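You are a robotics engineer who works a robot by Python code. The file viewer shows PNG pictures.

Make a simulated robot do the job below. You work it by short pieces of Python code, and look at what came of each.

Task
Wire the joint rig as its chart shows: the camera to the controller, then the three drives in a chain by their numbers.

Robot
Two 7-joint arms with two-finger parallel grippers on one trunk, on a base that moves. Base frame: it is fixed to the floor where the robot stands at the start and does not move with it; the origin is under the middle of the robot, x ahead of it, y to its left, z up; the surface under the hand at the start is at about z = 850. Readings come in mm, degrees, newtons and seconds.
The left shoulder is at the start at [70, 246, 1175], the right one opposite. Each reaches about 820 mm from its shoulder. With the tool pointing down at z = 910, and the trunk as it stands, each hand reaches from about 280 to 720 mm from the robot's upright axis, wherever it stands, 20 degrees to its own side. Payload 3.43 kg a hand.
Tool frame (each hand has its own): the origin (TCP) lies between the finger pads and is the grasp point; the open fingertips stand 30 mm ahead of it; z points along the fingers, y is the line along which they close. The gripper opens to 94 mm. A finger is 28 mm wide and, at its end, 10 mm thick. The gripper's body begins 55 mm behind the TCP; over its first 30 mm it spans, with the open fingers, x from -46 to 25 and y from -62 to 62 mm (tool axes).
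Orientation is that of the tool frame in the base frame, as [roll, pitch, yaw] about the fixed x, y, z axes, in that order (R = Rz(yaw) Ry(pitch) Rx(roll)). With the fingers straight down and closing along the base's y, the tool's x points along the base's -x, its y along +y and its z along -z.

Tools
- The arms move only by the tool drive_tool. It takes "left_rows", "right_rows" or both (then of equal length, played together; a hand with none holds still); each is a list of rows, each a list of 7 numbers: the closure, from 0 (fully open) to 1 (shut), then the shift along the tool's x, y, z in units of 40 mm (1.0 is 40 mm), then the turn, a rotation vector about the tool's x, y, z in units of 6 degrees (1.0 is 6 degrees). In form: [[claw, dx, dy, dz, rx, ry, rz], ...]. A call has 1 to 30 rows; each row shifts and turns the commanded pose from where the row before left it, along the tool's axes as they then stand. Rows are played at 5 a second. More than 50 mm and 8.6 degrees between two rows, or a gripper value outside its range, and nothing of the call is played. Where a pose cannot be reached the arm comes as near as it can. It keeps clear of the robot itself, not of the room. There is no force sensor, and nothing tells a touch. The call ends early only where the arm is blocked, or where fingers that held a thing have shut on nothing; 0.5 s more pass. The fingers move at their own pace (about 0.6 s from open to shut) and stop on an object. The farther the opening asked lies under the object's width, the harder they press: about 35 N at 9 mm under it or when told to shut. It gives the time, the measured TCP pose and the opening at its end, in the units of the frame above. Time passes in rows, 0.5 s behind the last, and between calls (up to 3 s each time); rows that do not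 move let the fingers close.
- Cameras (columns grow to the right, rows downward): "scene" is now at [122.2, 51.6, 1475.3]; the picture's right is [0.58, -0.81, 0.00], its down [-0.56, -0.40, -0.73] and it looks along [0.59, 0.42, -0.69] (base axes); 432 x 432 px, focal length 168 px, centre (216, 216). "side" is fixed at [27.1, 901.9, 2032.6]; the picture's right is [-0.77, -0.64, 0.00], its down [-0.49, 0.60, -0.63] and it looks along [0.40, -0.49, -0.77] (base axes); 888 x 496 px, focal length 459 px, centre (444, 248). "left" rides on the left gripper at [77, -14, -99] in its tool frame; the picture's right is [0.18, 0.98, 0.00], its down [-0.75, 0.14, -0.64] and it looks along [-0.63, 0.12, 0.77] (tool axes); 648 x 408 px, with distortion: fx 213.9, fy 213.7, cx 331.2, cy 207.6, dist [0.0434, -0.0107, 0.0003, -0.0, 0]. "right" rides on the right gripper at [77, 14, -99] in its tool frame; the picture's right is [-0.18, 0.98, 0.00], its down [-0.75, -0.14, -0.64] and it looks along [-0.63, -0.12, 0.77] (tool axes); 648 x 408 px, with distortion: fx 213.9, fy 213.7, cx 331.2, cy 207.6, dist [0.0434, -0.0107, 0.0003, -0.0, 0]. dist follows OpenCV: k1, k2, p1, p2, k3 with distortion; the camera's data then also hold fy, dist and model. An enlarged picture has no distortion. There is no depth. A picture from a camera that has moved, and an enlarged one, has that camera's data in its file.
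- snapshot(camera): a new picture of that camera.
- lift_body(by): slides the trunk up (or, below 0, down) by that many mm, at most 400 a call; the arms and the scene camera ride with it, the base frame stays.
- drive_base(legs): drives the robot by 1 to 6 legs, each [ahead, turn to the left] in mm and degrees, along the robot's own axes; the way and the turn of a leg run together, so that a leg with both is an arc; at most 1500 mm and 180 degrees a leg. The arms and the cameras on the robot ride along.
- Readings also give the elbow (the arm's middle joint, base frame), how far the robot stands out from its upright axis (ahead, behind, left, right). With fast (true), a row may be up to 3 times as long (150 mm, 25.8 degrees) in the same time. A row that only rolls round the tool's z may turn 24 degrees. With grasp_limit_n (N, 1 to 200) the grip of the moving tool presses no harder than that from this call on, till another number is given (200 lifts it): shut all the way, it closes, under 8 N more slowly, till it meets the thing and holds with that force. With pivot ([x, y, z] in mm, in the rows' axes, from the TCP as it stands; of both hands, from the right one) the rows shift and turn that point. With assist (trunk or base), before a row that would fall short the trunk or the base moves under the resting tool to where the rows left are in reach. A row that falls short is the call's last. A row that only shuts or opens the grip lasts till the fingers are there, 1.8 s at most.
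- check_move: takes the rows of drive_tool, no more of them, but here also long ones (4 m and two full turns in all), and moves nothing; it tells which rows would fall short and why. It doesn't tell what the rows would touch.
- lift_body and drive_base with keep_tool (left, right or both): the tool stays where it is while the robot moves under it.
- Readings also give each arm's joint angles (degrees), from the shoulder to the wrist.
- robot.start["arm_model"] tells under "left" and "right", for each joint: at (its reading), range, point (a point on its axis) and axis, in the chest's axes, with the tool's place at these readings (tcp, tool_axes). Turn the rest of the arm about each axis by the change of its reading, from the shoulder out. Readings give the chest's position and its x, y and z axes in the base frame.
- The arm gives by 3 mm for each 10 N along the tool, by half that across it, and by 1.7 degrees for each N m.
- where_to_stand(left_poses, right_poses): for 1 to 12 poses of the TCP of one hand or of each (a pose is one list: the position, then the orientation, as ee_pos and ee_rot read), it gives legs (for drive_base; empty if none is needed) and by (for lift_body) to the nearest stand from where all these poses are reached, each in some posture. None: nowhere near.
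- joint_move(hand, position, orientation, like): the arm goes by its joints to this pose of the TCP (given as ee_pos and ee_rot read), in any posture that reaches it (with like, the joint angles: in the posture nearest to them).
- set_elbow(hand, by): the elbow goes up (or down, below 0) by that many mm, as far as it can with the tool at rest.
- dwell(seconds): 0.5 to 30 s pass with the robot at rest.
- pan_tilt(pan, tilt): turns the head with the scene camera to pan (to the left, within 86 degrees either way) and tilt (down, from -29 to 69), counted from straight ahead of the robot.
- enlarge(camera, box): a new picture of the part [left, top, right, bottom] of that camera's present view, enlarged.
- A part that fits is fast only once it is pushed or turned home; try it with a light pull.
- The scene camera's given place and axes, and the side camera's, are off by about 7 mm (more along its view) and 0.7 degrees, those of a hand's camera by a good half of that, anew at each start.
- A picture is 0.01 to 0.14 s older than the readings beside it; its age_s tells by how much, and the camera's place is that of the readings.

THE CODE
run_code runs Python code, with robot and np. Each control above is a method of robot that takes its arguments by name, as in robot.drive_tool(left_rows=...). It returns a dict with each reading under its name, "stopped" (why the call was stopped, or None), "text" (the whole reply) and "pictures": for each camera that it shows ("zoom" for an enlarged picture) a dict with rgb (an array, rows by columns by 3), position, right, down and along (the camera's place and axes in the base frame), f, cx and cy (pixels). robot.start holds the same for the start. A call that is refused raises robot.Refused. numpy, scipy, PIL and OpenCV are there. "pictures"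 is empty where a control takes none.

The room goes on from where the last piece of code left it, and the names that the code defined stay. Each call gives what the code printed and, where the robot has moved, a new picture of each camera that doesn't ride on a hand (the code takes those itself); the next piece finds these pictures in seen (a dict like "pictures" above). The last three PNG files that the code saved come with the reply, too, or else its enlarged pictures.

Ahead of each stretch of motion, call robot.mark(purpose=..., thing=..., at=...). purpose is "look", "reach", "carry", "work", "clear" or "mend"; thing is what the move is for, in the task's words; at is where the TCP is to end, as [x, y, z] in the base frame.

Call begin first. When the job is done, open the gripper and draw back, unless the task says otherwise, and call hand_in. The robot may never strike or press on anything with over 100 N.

Request:
begin()

```text
The code runs in /workdir/runs/start0.
time: 0.0
left_ee_pos: [335.7, 481.1, 1136.8]
left_ee_rot: [179.9, 0.1, 180.0]
left_gripper_width: 93.8
left_joint angles: [167.9, -7.4, -48.8, 115.2, 36.4, -74.1, -34.3]
left_elbow: [149.1, 231.0, 1455.1]
right_ee_pos: [485.9, 53.1, 1147.8]
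right_ee_rot: [180.0, -0.2, 180.0]
right_gripper_width: 94.1
right_joint angles: [109.6, 5.6, 92.2, 73.0, 64.8, 123.5, -153.5]
right_elbow: [342.6, -246.4, 1272.0]
trunk travel left (down, up): [-755.0, 85.0]
robot x, y, heading: [-1.9, 2.8, 0.0]
stands out: [542.0, 272.0, 544.0, 312.0]
chest position: [0.3, -0.1, 1175.2]
chest axes: [[1.0, 0.0, -0.0001], [0.0, 1.0, -0.0001], [0.0001, 0.0001, 1.0]]
head pan, tilt: [35.5, 43.4]
at 0 s; pictures: scene, side
```

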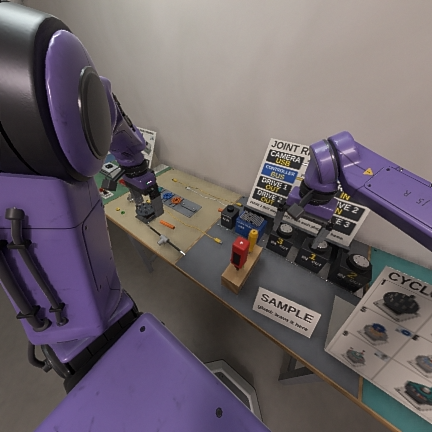

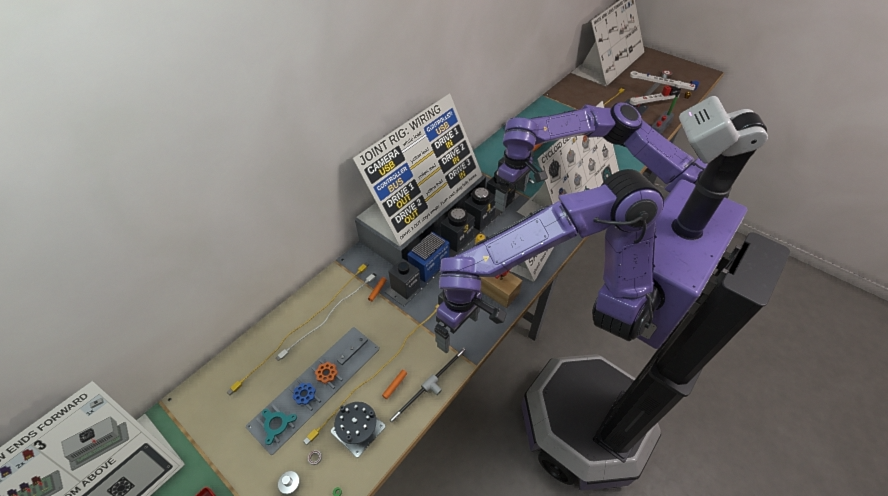

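```python
from PIL import Image
import cv2
def sv(p,name):
    Image.fromarray(p['rgb']).save(name)
r=robot.enlarge(camera='side',box=[340,85,520,265]); sv(r['pictures']['zoom'],'a.png'); print(r['text'])
r=robot.enlarge(camera='scene',box=[200,170,380,310]); sv(r['pictures']['zoom'],'b.png')
r=robot.enlarge(camera='side',box=[200,230,480,480]); sv(r['pictures']['zoom'],'c.png')
print(robot.start['arm_model'])
print({k:v for k,v in r['pictures']['zoom'].items() if k!='rgb'})
```

```text
2.76 times; it has an f, cx and cy of its own
{'left': {'at': [167.86, -7.35, -48.77, 115.24, 36.39, -74.13, -34.31], 'range': [[-66.0, 170.0], [-23.0, 147.0], [-147.0, 147.0], [2.0, 144.0], [-164.0, 164.0], [-164.0, 164.0], [-172.0, 172.0]], 'point': [[69.8, 176.9, 0.1], [69.8, 246.1, 0.1], [87.9, 235.0, 84.3], [149.9, 231.2, 279.5], [218.7, 315.2, 256.4], [335.2, 481.1, 153.3], [335.3, 481.1, 98.3]], 'axis': [[0.0, -1.0, -0.0001], [-0.9777, 0.0, 0.2101], [-0.2084, 0.1281, -0.9696], [-0.7176, 0.6536, 0.2406], [-0.5122, -0.7293, 0.4536], [0.4864, -0.7165, 0.5], [-0.0014, -0.0012, 1.0]], 'slides': [False, False, False, False, False, False, False], 'tcp': [335.5, 481.3, -36.7], 'tool_axes': [[-1.0, 0.0014, -0.0014], [0.0014, 1.0, 0.0012], [0.0014, 0.0012, -1.0]]}, 'right': {'at': [109.59, 5.55, 92.24, 73.04, 64.78, 123.46, -153.55], 'range': [[-66.0, 170.0], [-23.0, 147.0], [-147.0, 147.0], [2.0, 144.0], [-164.0, 164.0], [-164.0, 164.0], [-172.0, 172.0]], 'point': [[69.8, -177.2, 0.1], [69.8, -246.4, 0.0], [151.3, -254.9, 29.0], [343.6, -245.0, 98.8], [406.8, -157.5, 125.2], [486.0, 52.4, 162.4], [486.0, 52.5, 107.4]], 'axis': [[0.0, -1.0, -0.0001], [0.3355, 0.0001, -0.9421], [0.9376, -0.0968, 0.3339], [-0.3388, -0.039, 0.9401], [0.3481, 0.9231, 0.1637], [-0.3856, 0.7759, -0.4993], [-0.0007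, 0.0008, -1.0]], 'slides': [False, False, False, False, False, False, False], 'tcp': [485.9, 52.6, -27.6], 'tool_axes': [[-1.0, 0.0006, 0.0007], [0.0005, 1.0, 0.0008], [-0.0007, 0.0008, -1.0]]}}
{'position': array([  27.1,  901.9, 2032.6]), 'right': array([-0.7709, -0.6369,  0.    ]), 'down': array([-0.4925,  0.5961, -0.6341]), 'along': array([ 0.4039, -0.4889, -0.7732]), 'f': 910.3, 'cx': 650.3, 'cy': 35.7, 'age_s': 0.13}
at 0 s; pictures: a.png, b.png, c.png
```

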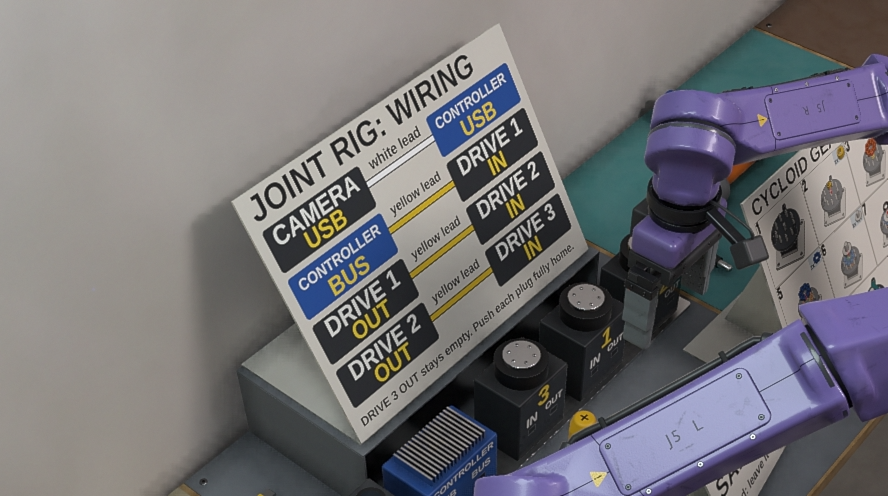

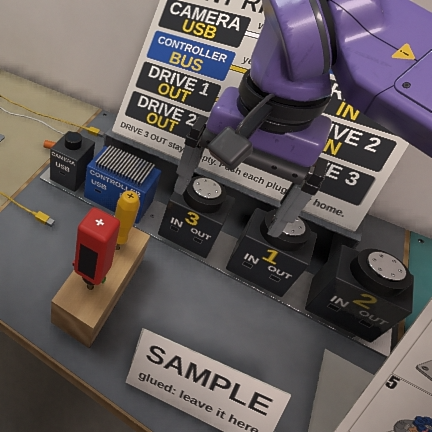

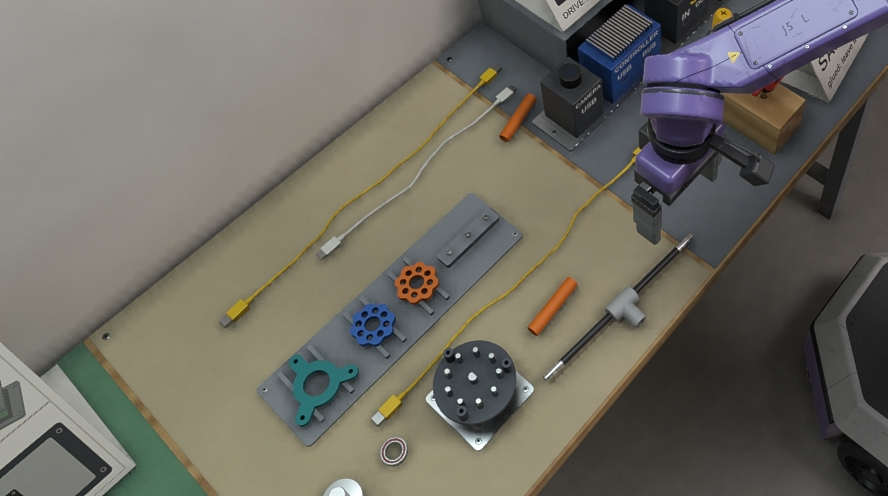

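```python
r=robot.enlarge(camera='side',box=[540,30,740,160]); sv(r['pictures']['zoom'],'a.png')
r=robot.snapshot(camera='left'); sv(r['pictures']['left'],'b.png'); L0=r['pictures']['left']
r=robot.snapshot(camera='right'); sv(r['pictures']['right'],'c.png'); R0=r['pictures']['right']
print({k:v for k,v in R0.items() if k!='rgb'})
print(r['text'])
```

```text
{'position': array([ 409. ,   67.6, 1248.2]), 'right': array([0.1834, 0.983 , 0.0018]), 'down': array([ 0.754 , -0.1419,  0.6413]), 'along': array([ 0.6306, -0.1163, -0.7672]), 'f': 213.9, 'cx': 331.2, 'cy': 207.6, 'fy': 213.7, 'dist': array([ 0.0434, -0.0107,  0.0003, -0.    ,  0.    ]), 'model': 'radial', 'age_s': 0.131}
taken
at 0 s; pictures: a.png, b.png, c.png
```

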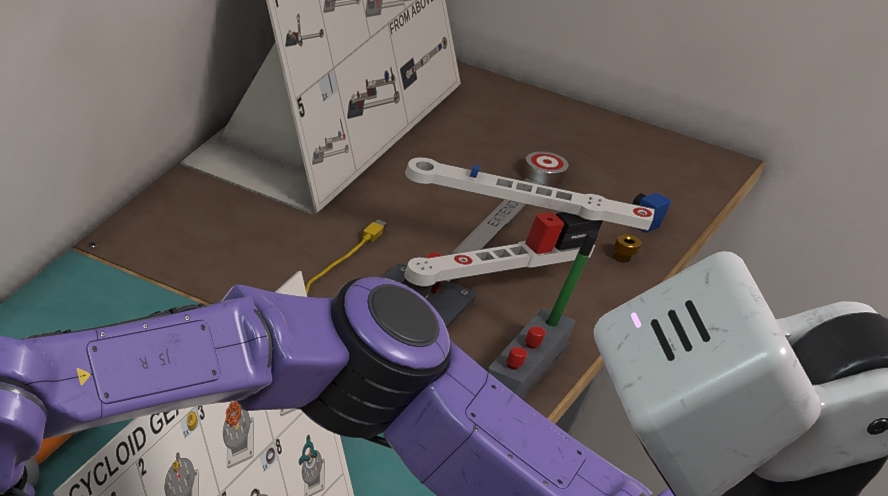

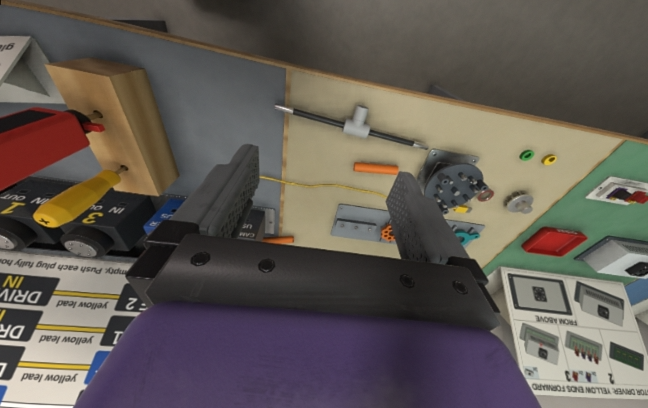

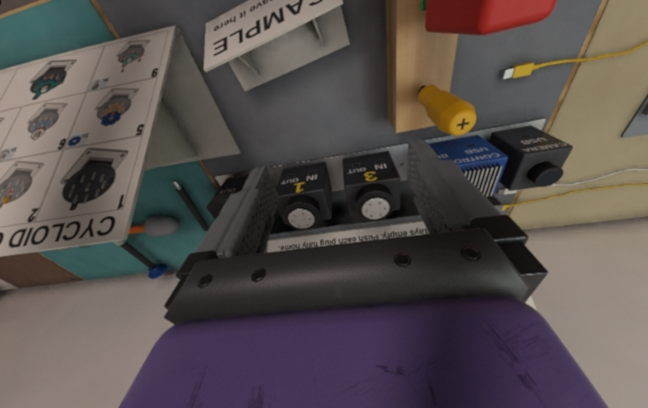

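```python
from scipy.spatial.transform import Rotation as Rot
np.set_printoptions(precision=2,suppress=True,linewidth=150)
def ray(p,u,v):
    if 'dist' in p and p['dist'] is not None:
        K=np.array([[p['f'],0,p['cx']],[0,p['fy'],p['cy']],[0,0,1.]])
        x,y=cv2.undistortPoints(np.array([[[u,v]]],float),K,np.array(p['dist'],float))[0,0]
    else:
        x=(u-p['cx'])/p['f']; y=(v-p['cy'])/p.get('fy',p['f'])
    d=np.array(p['along'])+x*np.array(p['right'])+y*np.array(p['down'])
    return np.array(p['position'],float),d/np.linalg.norm(d)
def onz(p,u,v,z=850):
    o,d=ray(p,u,v); return o+d*(z-o[2])/d[2]
def onplane(p,u,v,pt,n):
    o,d=ray(p,u,v); return o+d*np.dot(np.array(pt)-o,n)/np.dot(d,n)
def proj(p,X):
    X=np.atleast_2d(np.array(X,float))-p['position']
    c=np.stack([X@p['right'],X@p['down'],X@p['along']],1)
    x=c[:,0]/c[:,2]; y=c[:,1]/c[:,2]
    if 'dist' in p and p['dist'] is not None:
        k1,k2,p1,p2,k3=p['dist']; r2=x*x+y*y; s=1+k1*r2+k2*r2*r2+k3*r2**3
        x,y=x*s+2*p1*x*y+p2*(r2+2*x*x), y*s+p1*(r2+2*y*y)+2*p2*x*y
    return np.stack([p['cx']+p['f']*x,p['cy']+p.get('fy',p['f'])*y],1)
def tri(*obs):
    A=np.zeros((3,3));b=np.zeros(3);rs=[]
    for p,u,v in obs:
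        o,d=ray(p,u,v);M=np.eye(3)-np.outer(d,d);A+=M;b+=M@o;rs.append((o,M))
    X=np.linalg.solve(A,b)
    return X,[round(float(np.linalg.norm(M@(X-o))),2) for o,M in rs]
def zoom(cam,box,name=None,gam=1.0,scale=1,flip=False):
    p=robot.enlarge(camera=cam,box=[int(round(b)) for b in box])['pictures']['zoom']
    if name: show(p,name,gam,scale,flip)
    return p
def show(p,name,gam=1.0,scale=1,flip=False):
    im=(255*(p['rgb']/255.)**gam).astype(np.uint8)
    if scale!=1: im=cv2.resize(im,None,fx=scale,fy=scale,interpolation=cv2.INTER_CUBIC)
    if flip: im=im[::-1,::-1]
    Image.fromarray(im).save(name)
S0=robot.start['pictures']['scene']; D0=robot.start['pictures']['side']
print({k:v for k,v in S0.items() if k!='rgb'})
zs1=zoom('scene',[212,192,284,264],'a.png',0.6,2)
zs2=zoom('scene',[262,214,334,286],'b.png',0.6,2)
zs3=zoom('scene',[308,234,380,306],'c.png',0.6,2)
print(zs1['rgb'].shape)
```

```text
{'position': array([ 122.2,   51.6, 1475.3]), 'right': array([ 0.58, -0.81,  0.  ]), 'down': array([-0.56, -0.4 , -0.73]), 'along': array([ 0.59,  0.42, -0.69]), 'f': 167.9, 'cx': 216.0, 'cy': 216.0, 'age_s': 0.113}
(432, 432, 3)
at 0 s; pictures: a.png, b.png, c.png
```

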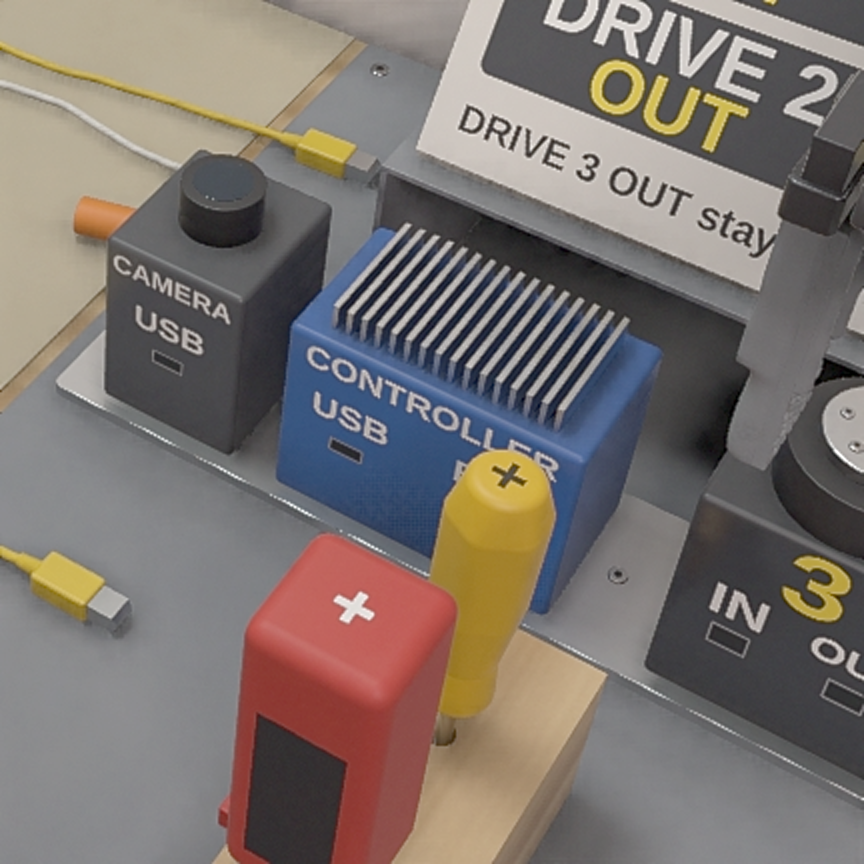

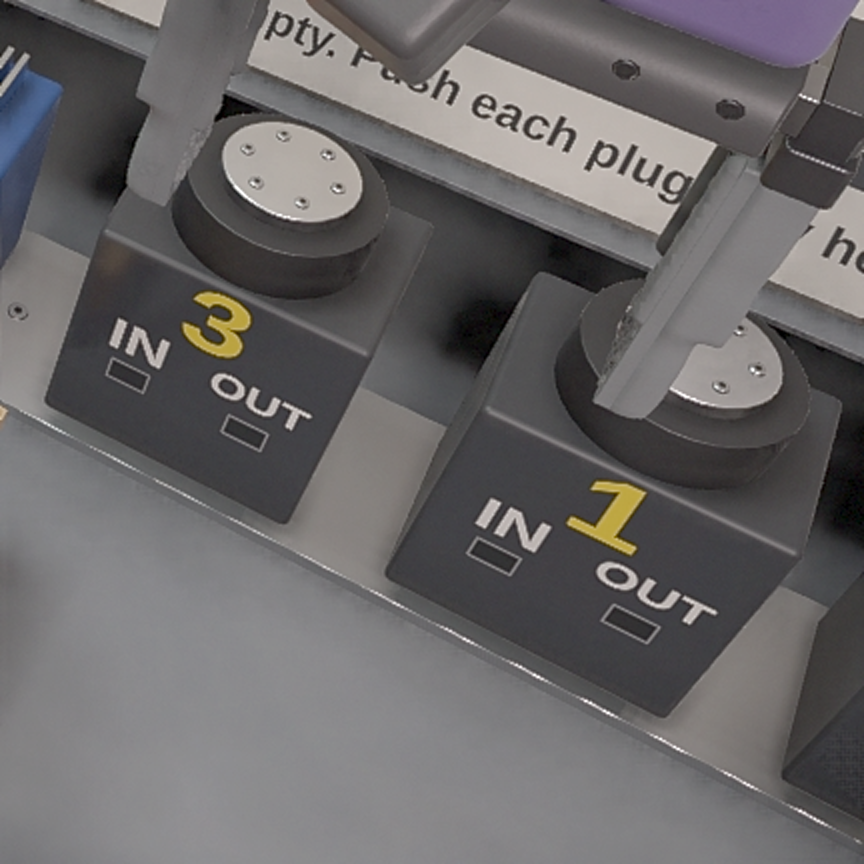

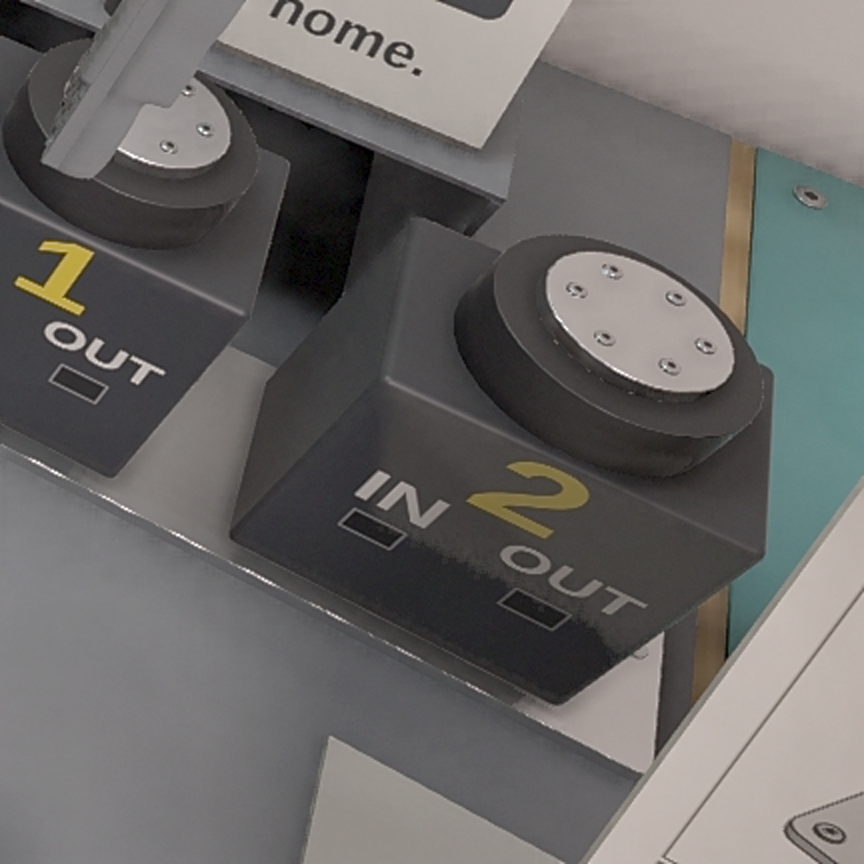

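```python
zr1=zoom('right',[265,140,415,234],'a.png',0.6,2)
zr2=zoom('right',[425,110,575,204],'b.png',0.6,2)
zr3=zoom('right',[470,35,578,103],'c.png',0.7,2)
print(zr1['rgb'].shape,{k:v for k,v in zr1.items() if k!='rgb'})
print({k:v for k,v in zs1.items() if k!='rgb'})
```

```text
(411, 648, 3) {'position': array([ 409. ,   67.6, 1248.2]), 'right': array([0.18, 0.98, 0.  ]), 'down': array([ 0.75, -0.14,  0.64]), 'along': array([ 0.63, -0.12, -0.77]), 'f': 929.0, 'cx': 286.3, 'cy': 294.3, 'age_s': 0.131}
{'position': array([ 122.2,   51.6, 1475.3]), 'right': array([ 0.58, -0.81,  0.  ]), 'down': array([-0.56, -0.4 , -0.73]), 'along': array([ 0.59,  0.42, -0.69]), 'f': 1007.3, 'cx': 24.0, 'cy': 144.0, 'age_s': 0.113}
at 0 s; pictures: a.png, b.png, c.png
```

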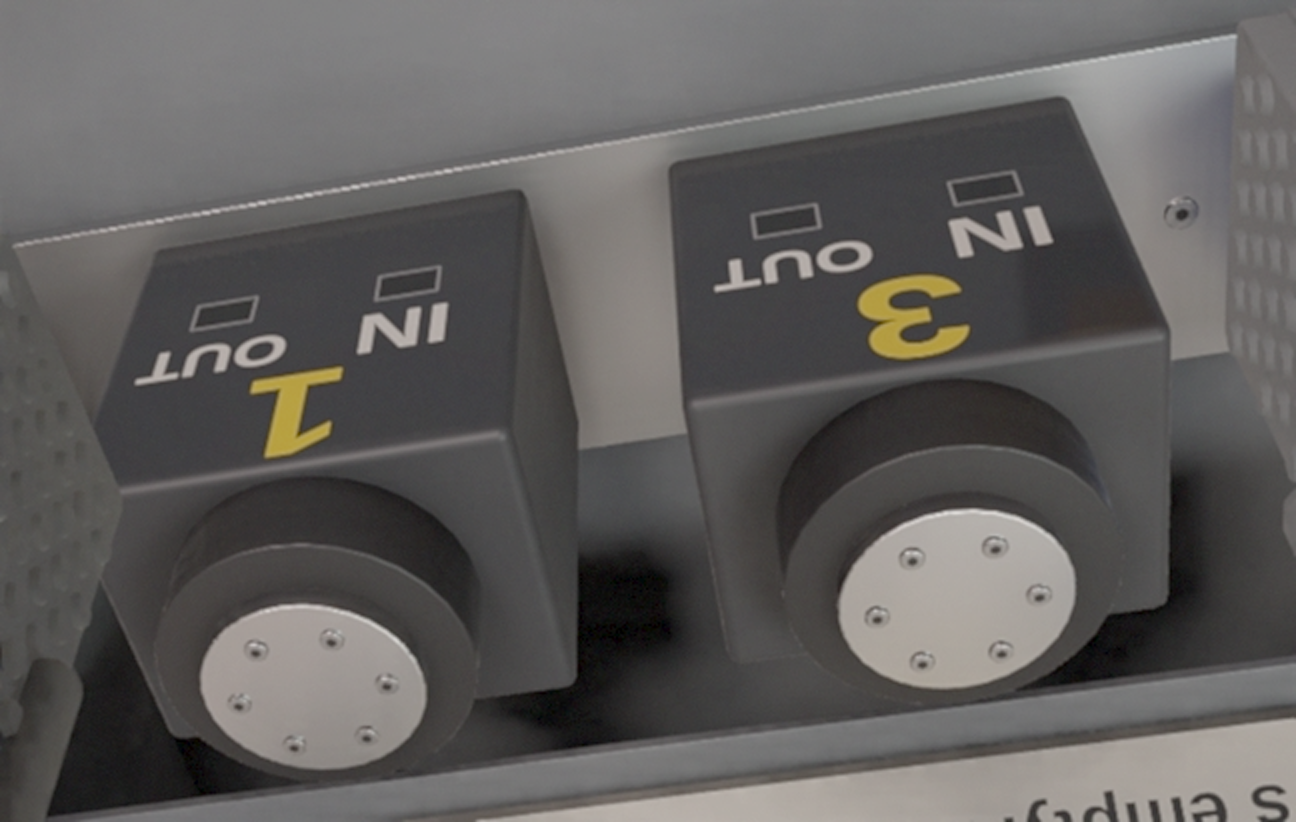

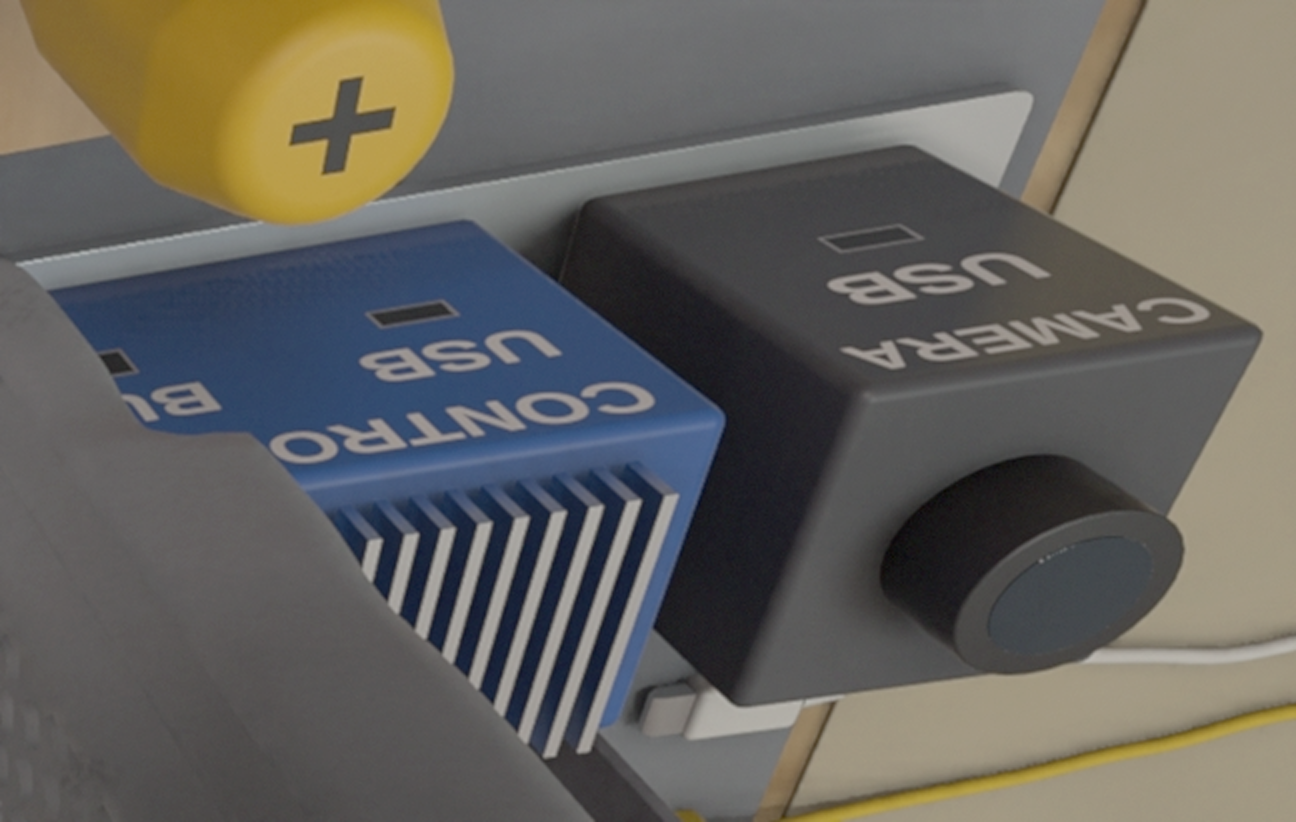

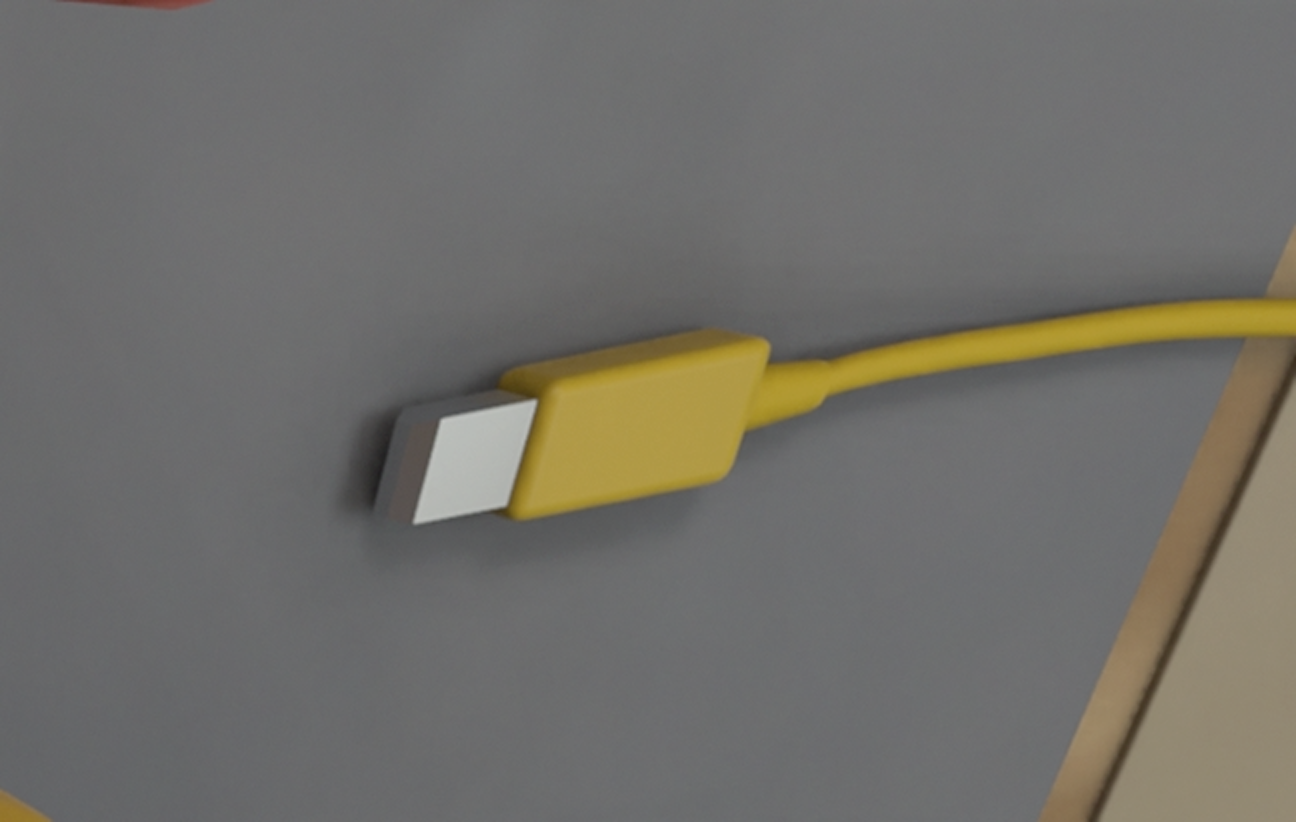

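```python
h=lambda p,u,v,s=2:(p,(u+0.5)/s-0.5,(v+0.5)/s-0.5)
for n,a,b in [('cam',h(zs1,168,362),h(zr2,871,238)),('usb',h(zs1,345,450),h(zr2,412,314)),('3in',h(zs2,128,375),h(zr1,985,188)),('3out',h(zs2,245,433),h(zr1,785,220)),('1in',h(zs2,494,556),h(zr1,408,283)),('1out',h(zs2,631,623),h(zr1,224,314)),
 ('ytop',h(zs1,510,476),h(zr2,342,125)),('plugtip',h(zs1,110,601),h(zr3,477,461)),('screw',h(zs1,618,574),h(zr1,1181,212)),('camtop',h(zs1,223,178),h(zr2,1070,593))]:
    print(n,tri(a,b))
zd1=zoom('side',[370,190,530,300],'a.png',0.6,1.5)
zl1=zoom('left',[0,20,240,260],'b.png',0.6,2)
zd2=zoom('side',[440,100,660,330],'c.png',0.7,1.5)
print(zd1['rgb'].shape,zl1['rgb'].shape)
```

```text
cam (array([587.49, 328.19, 928.04]), [1.67, 1.67])
usb (array([585.73, 250.91, 930.49]), [2.33, 2.33])
3in (array([586.61, 109.03, 929.22]), [5.22, 5.22])
3out (array([593.31,  70.41, 919.3 ]), [6.01, 6.01])
1in (array([611.06, -12.07, 893.75]), [6.67, 6.67])
1out (array([616.67, -56.29, 885.93]), [6.59, 6.59])
ytop (array([ 488.92,  161.27, 1065.42]), [2.33, 2.33])
plugtip (array([506.03, 299.53, 890.49]), [3.25, 3.25])
screw (array([612.53, 153.17, 904.83]), [4.21, 4.21])
camtop (array([620.59, 328.7 , 993.94]), [0.51, 0.51])
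(496, 888, 3) (411, 648, 3)
at 0 s; pictures: a.png, b.png, c.png
```

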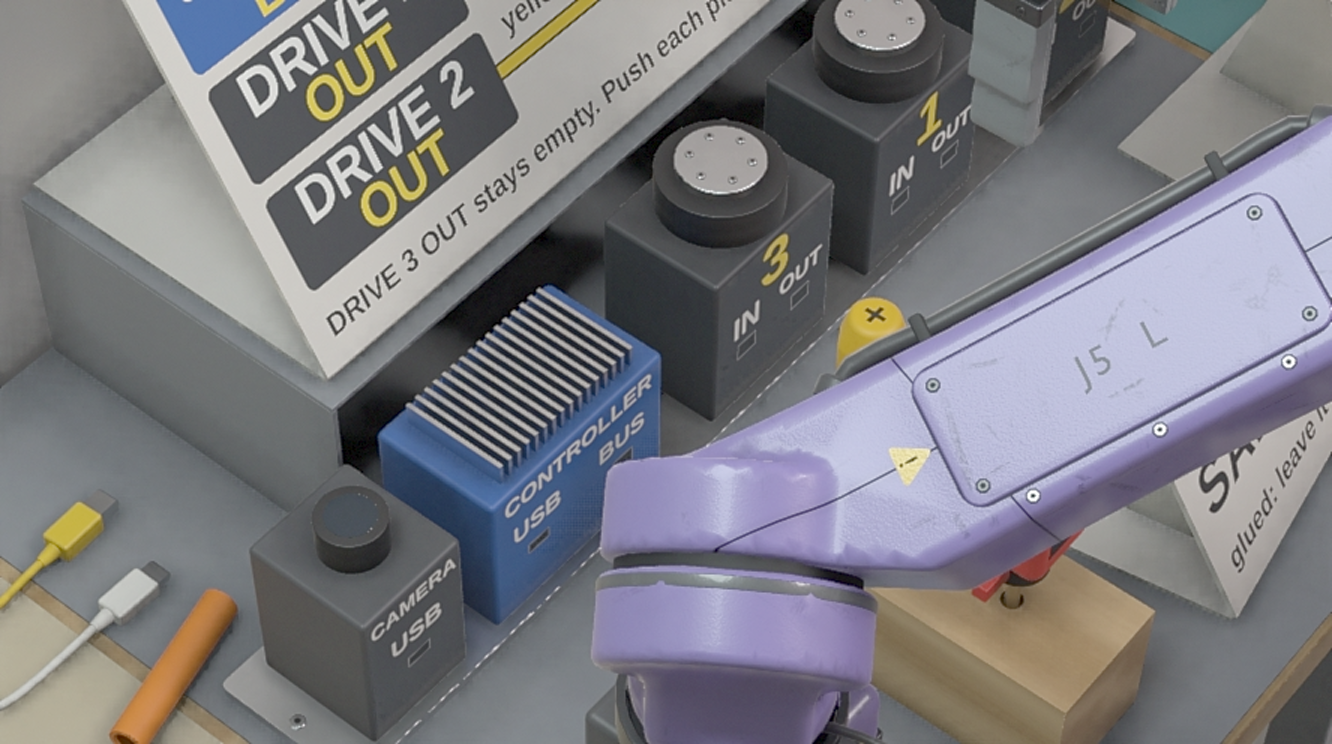

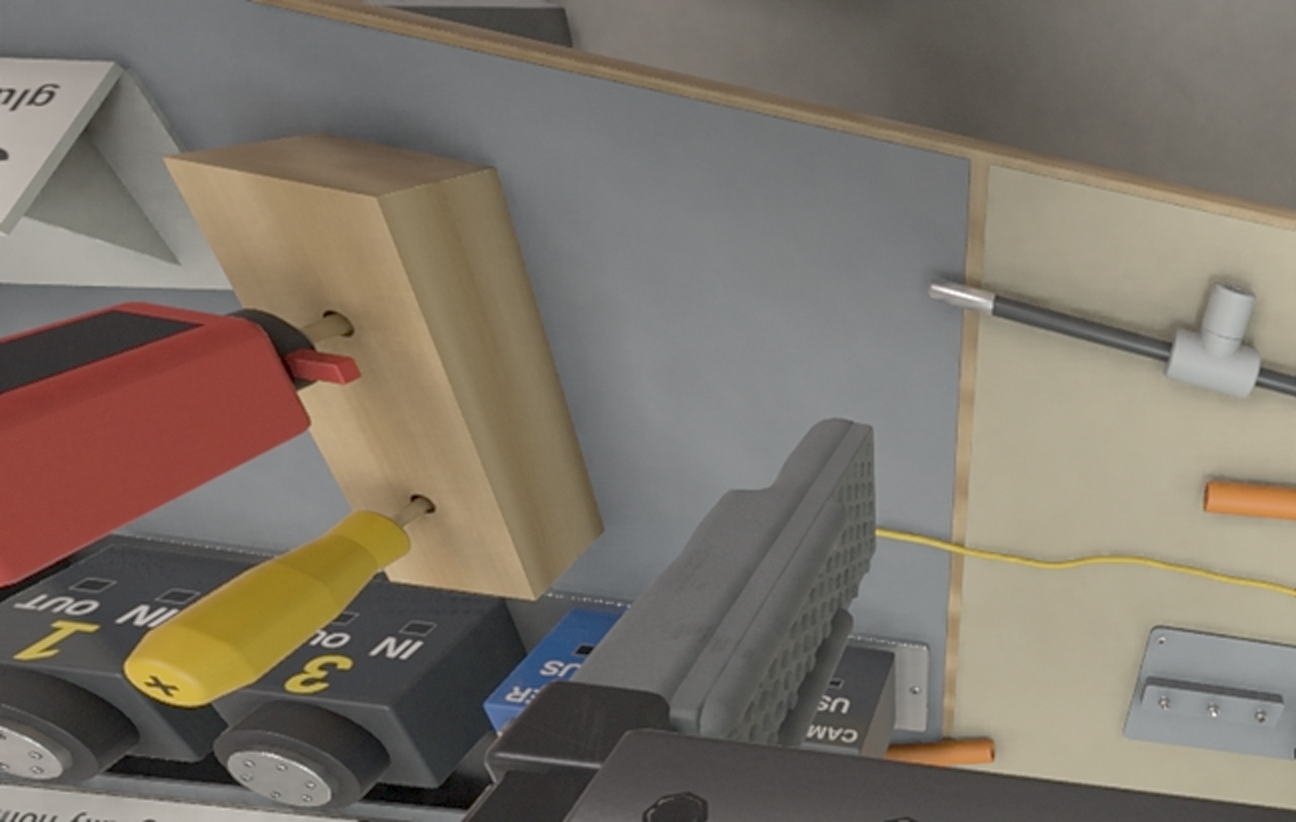

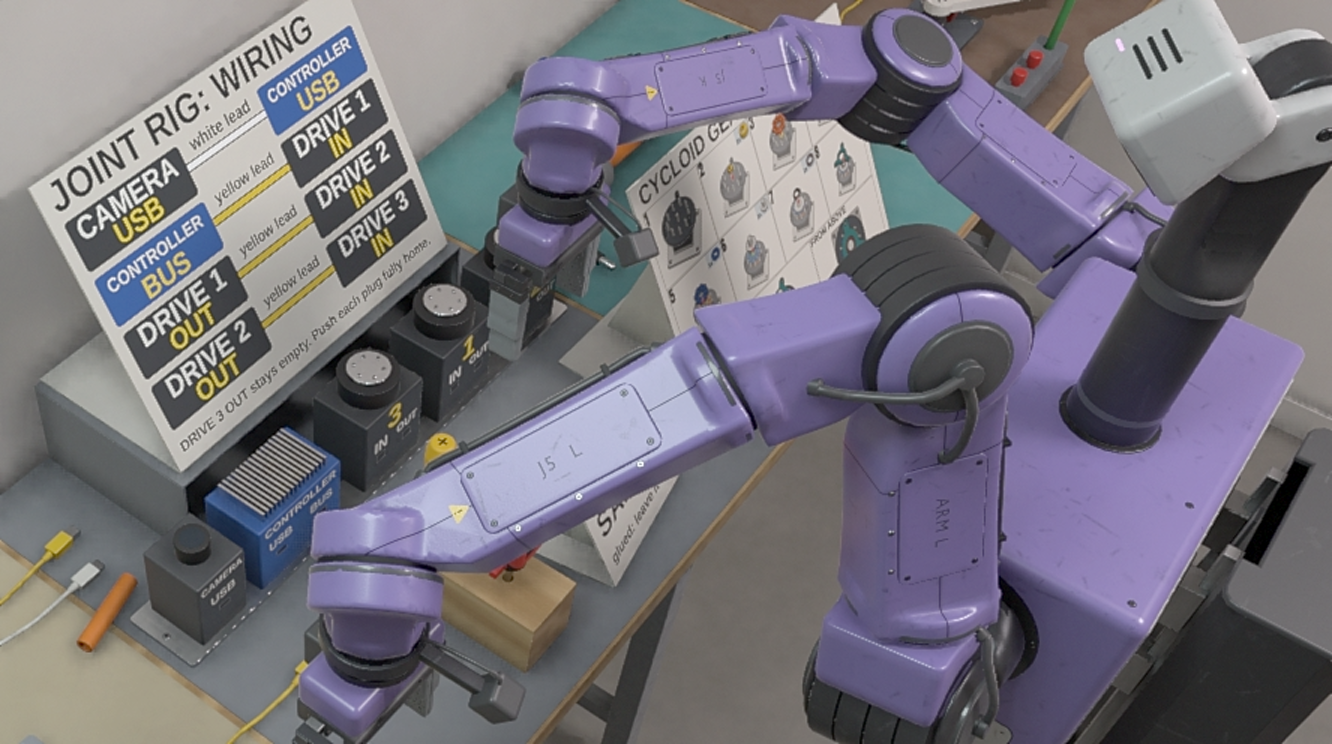

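```python
from scipy.optimize import least_squares
for p in (zs1,zs2,zs3,S0): p['cam']='scene'
for p in (zr1,zr2,zr3,R0): p['cam']='right'
for p in (zl1,L0): p['cam']='left'
for p in (zd1,zd2,D0): p['cam']='side'
def zoom(cam,box,name=None,gam=1.0,scale=1,flip=False):
    p=robot.enlarge(camera=cam,box=[int(round(b)) for b in box])['pictures']['zoom']; p['cam']=cam
    if name: show(p,name,gam,scale,flip)
    return p
zl2=zoom('left',[0,160,130,242],'a.png',0.6,2)
zl3=zoom('left',[225,150,405,263],'b.png',0.7,2)
zs4=zoom('scene',[140,170,240,270],'c.png',0.7,3)
```

```text
at 0 s; pictures: a.png, b.png, c.png
```

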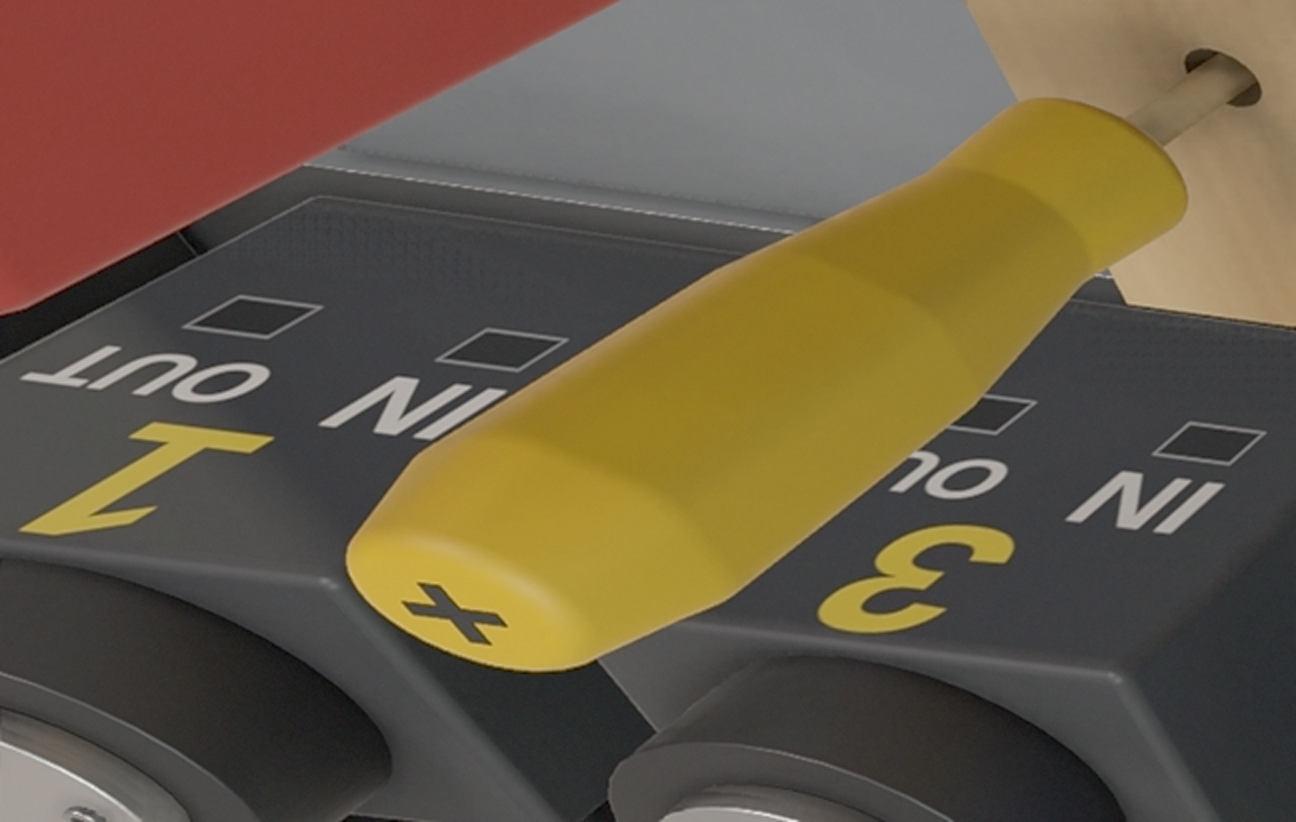

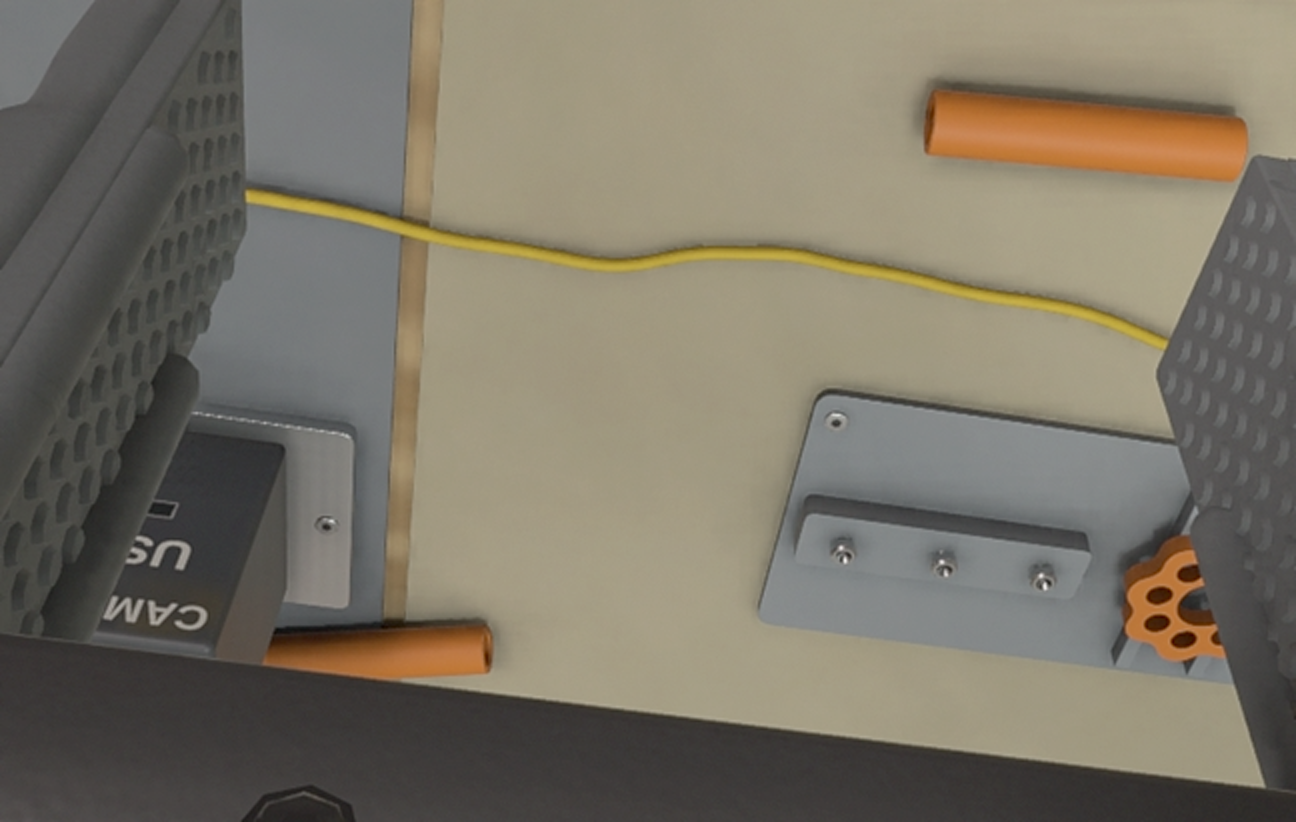

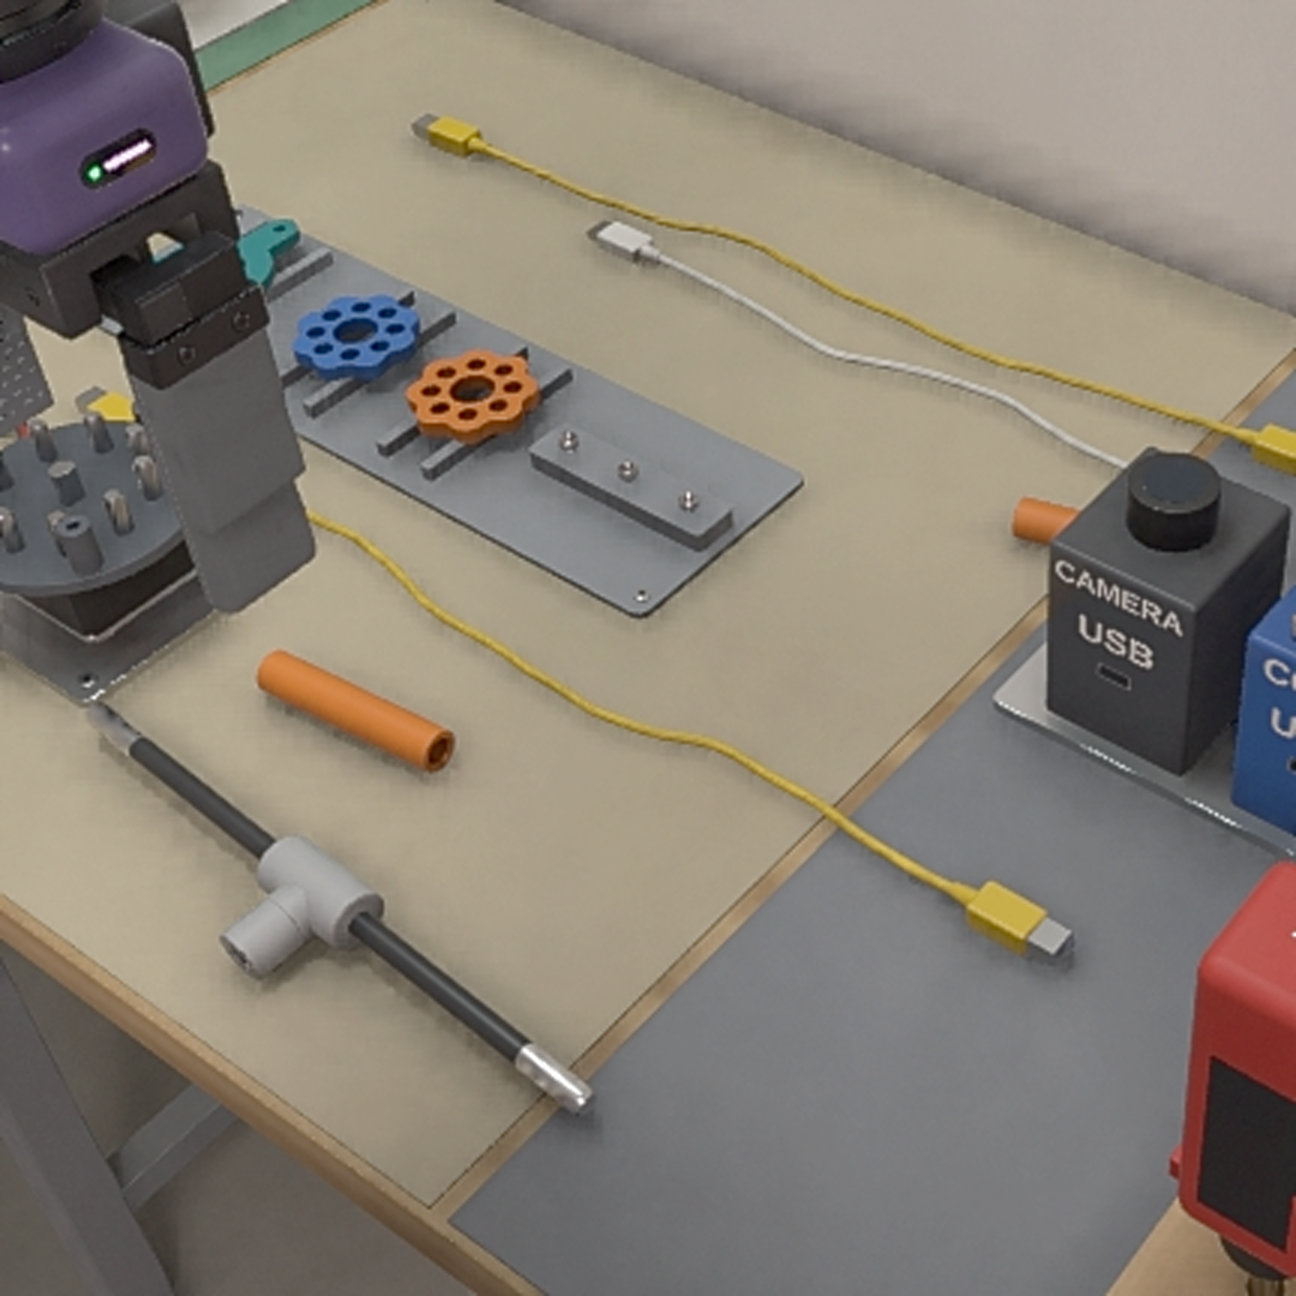

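```python
zd3=zoom('side',[300,240,500,380],'a.png',0.8,1.5)
zd4=zoom('side',[205,330,405,460],'b.png',0.8,1.5)
zr4=zoom('right',[160,0,480,200],'c.png',0.7,2)
```

```text
at 0 s; pictures: a.png, b.png, c.png
```

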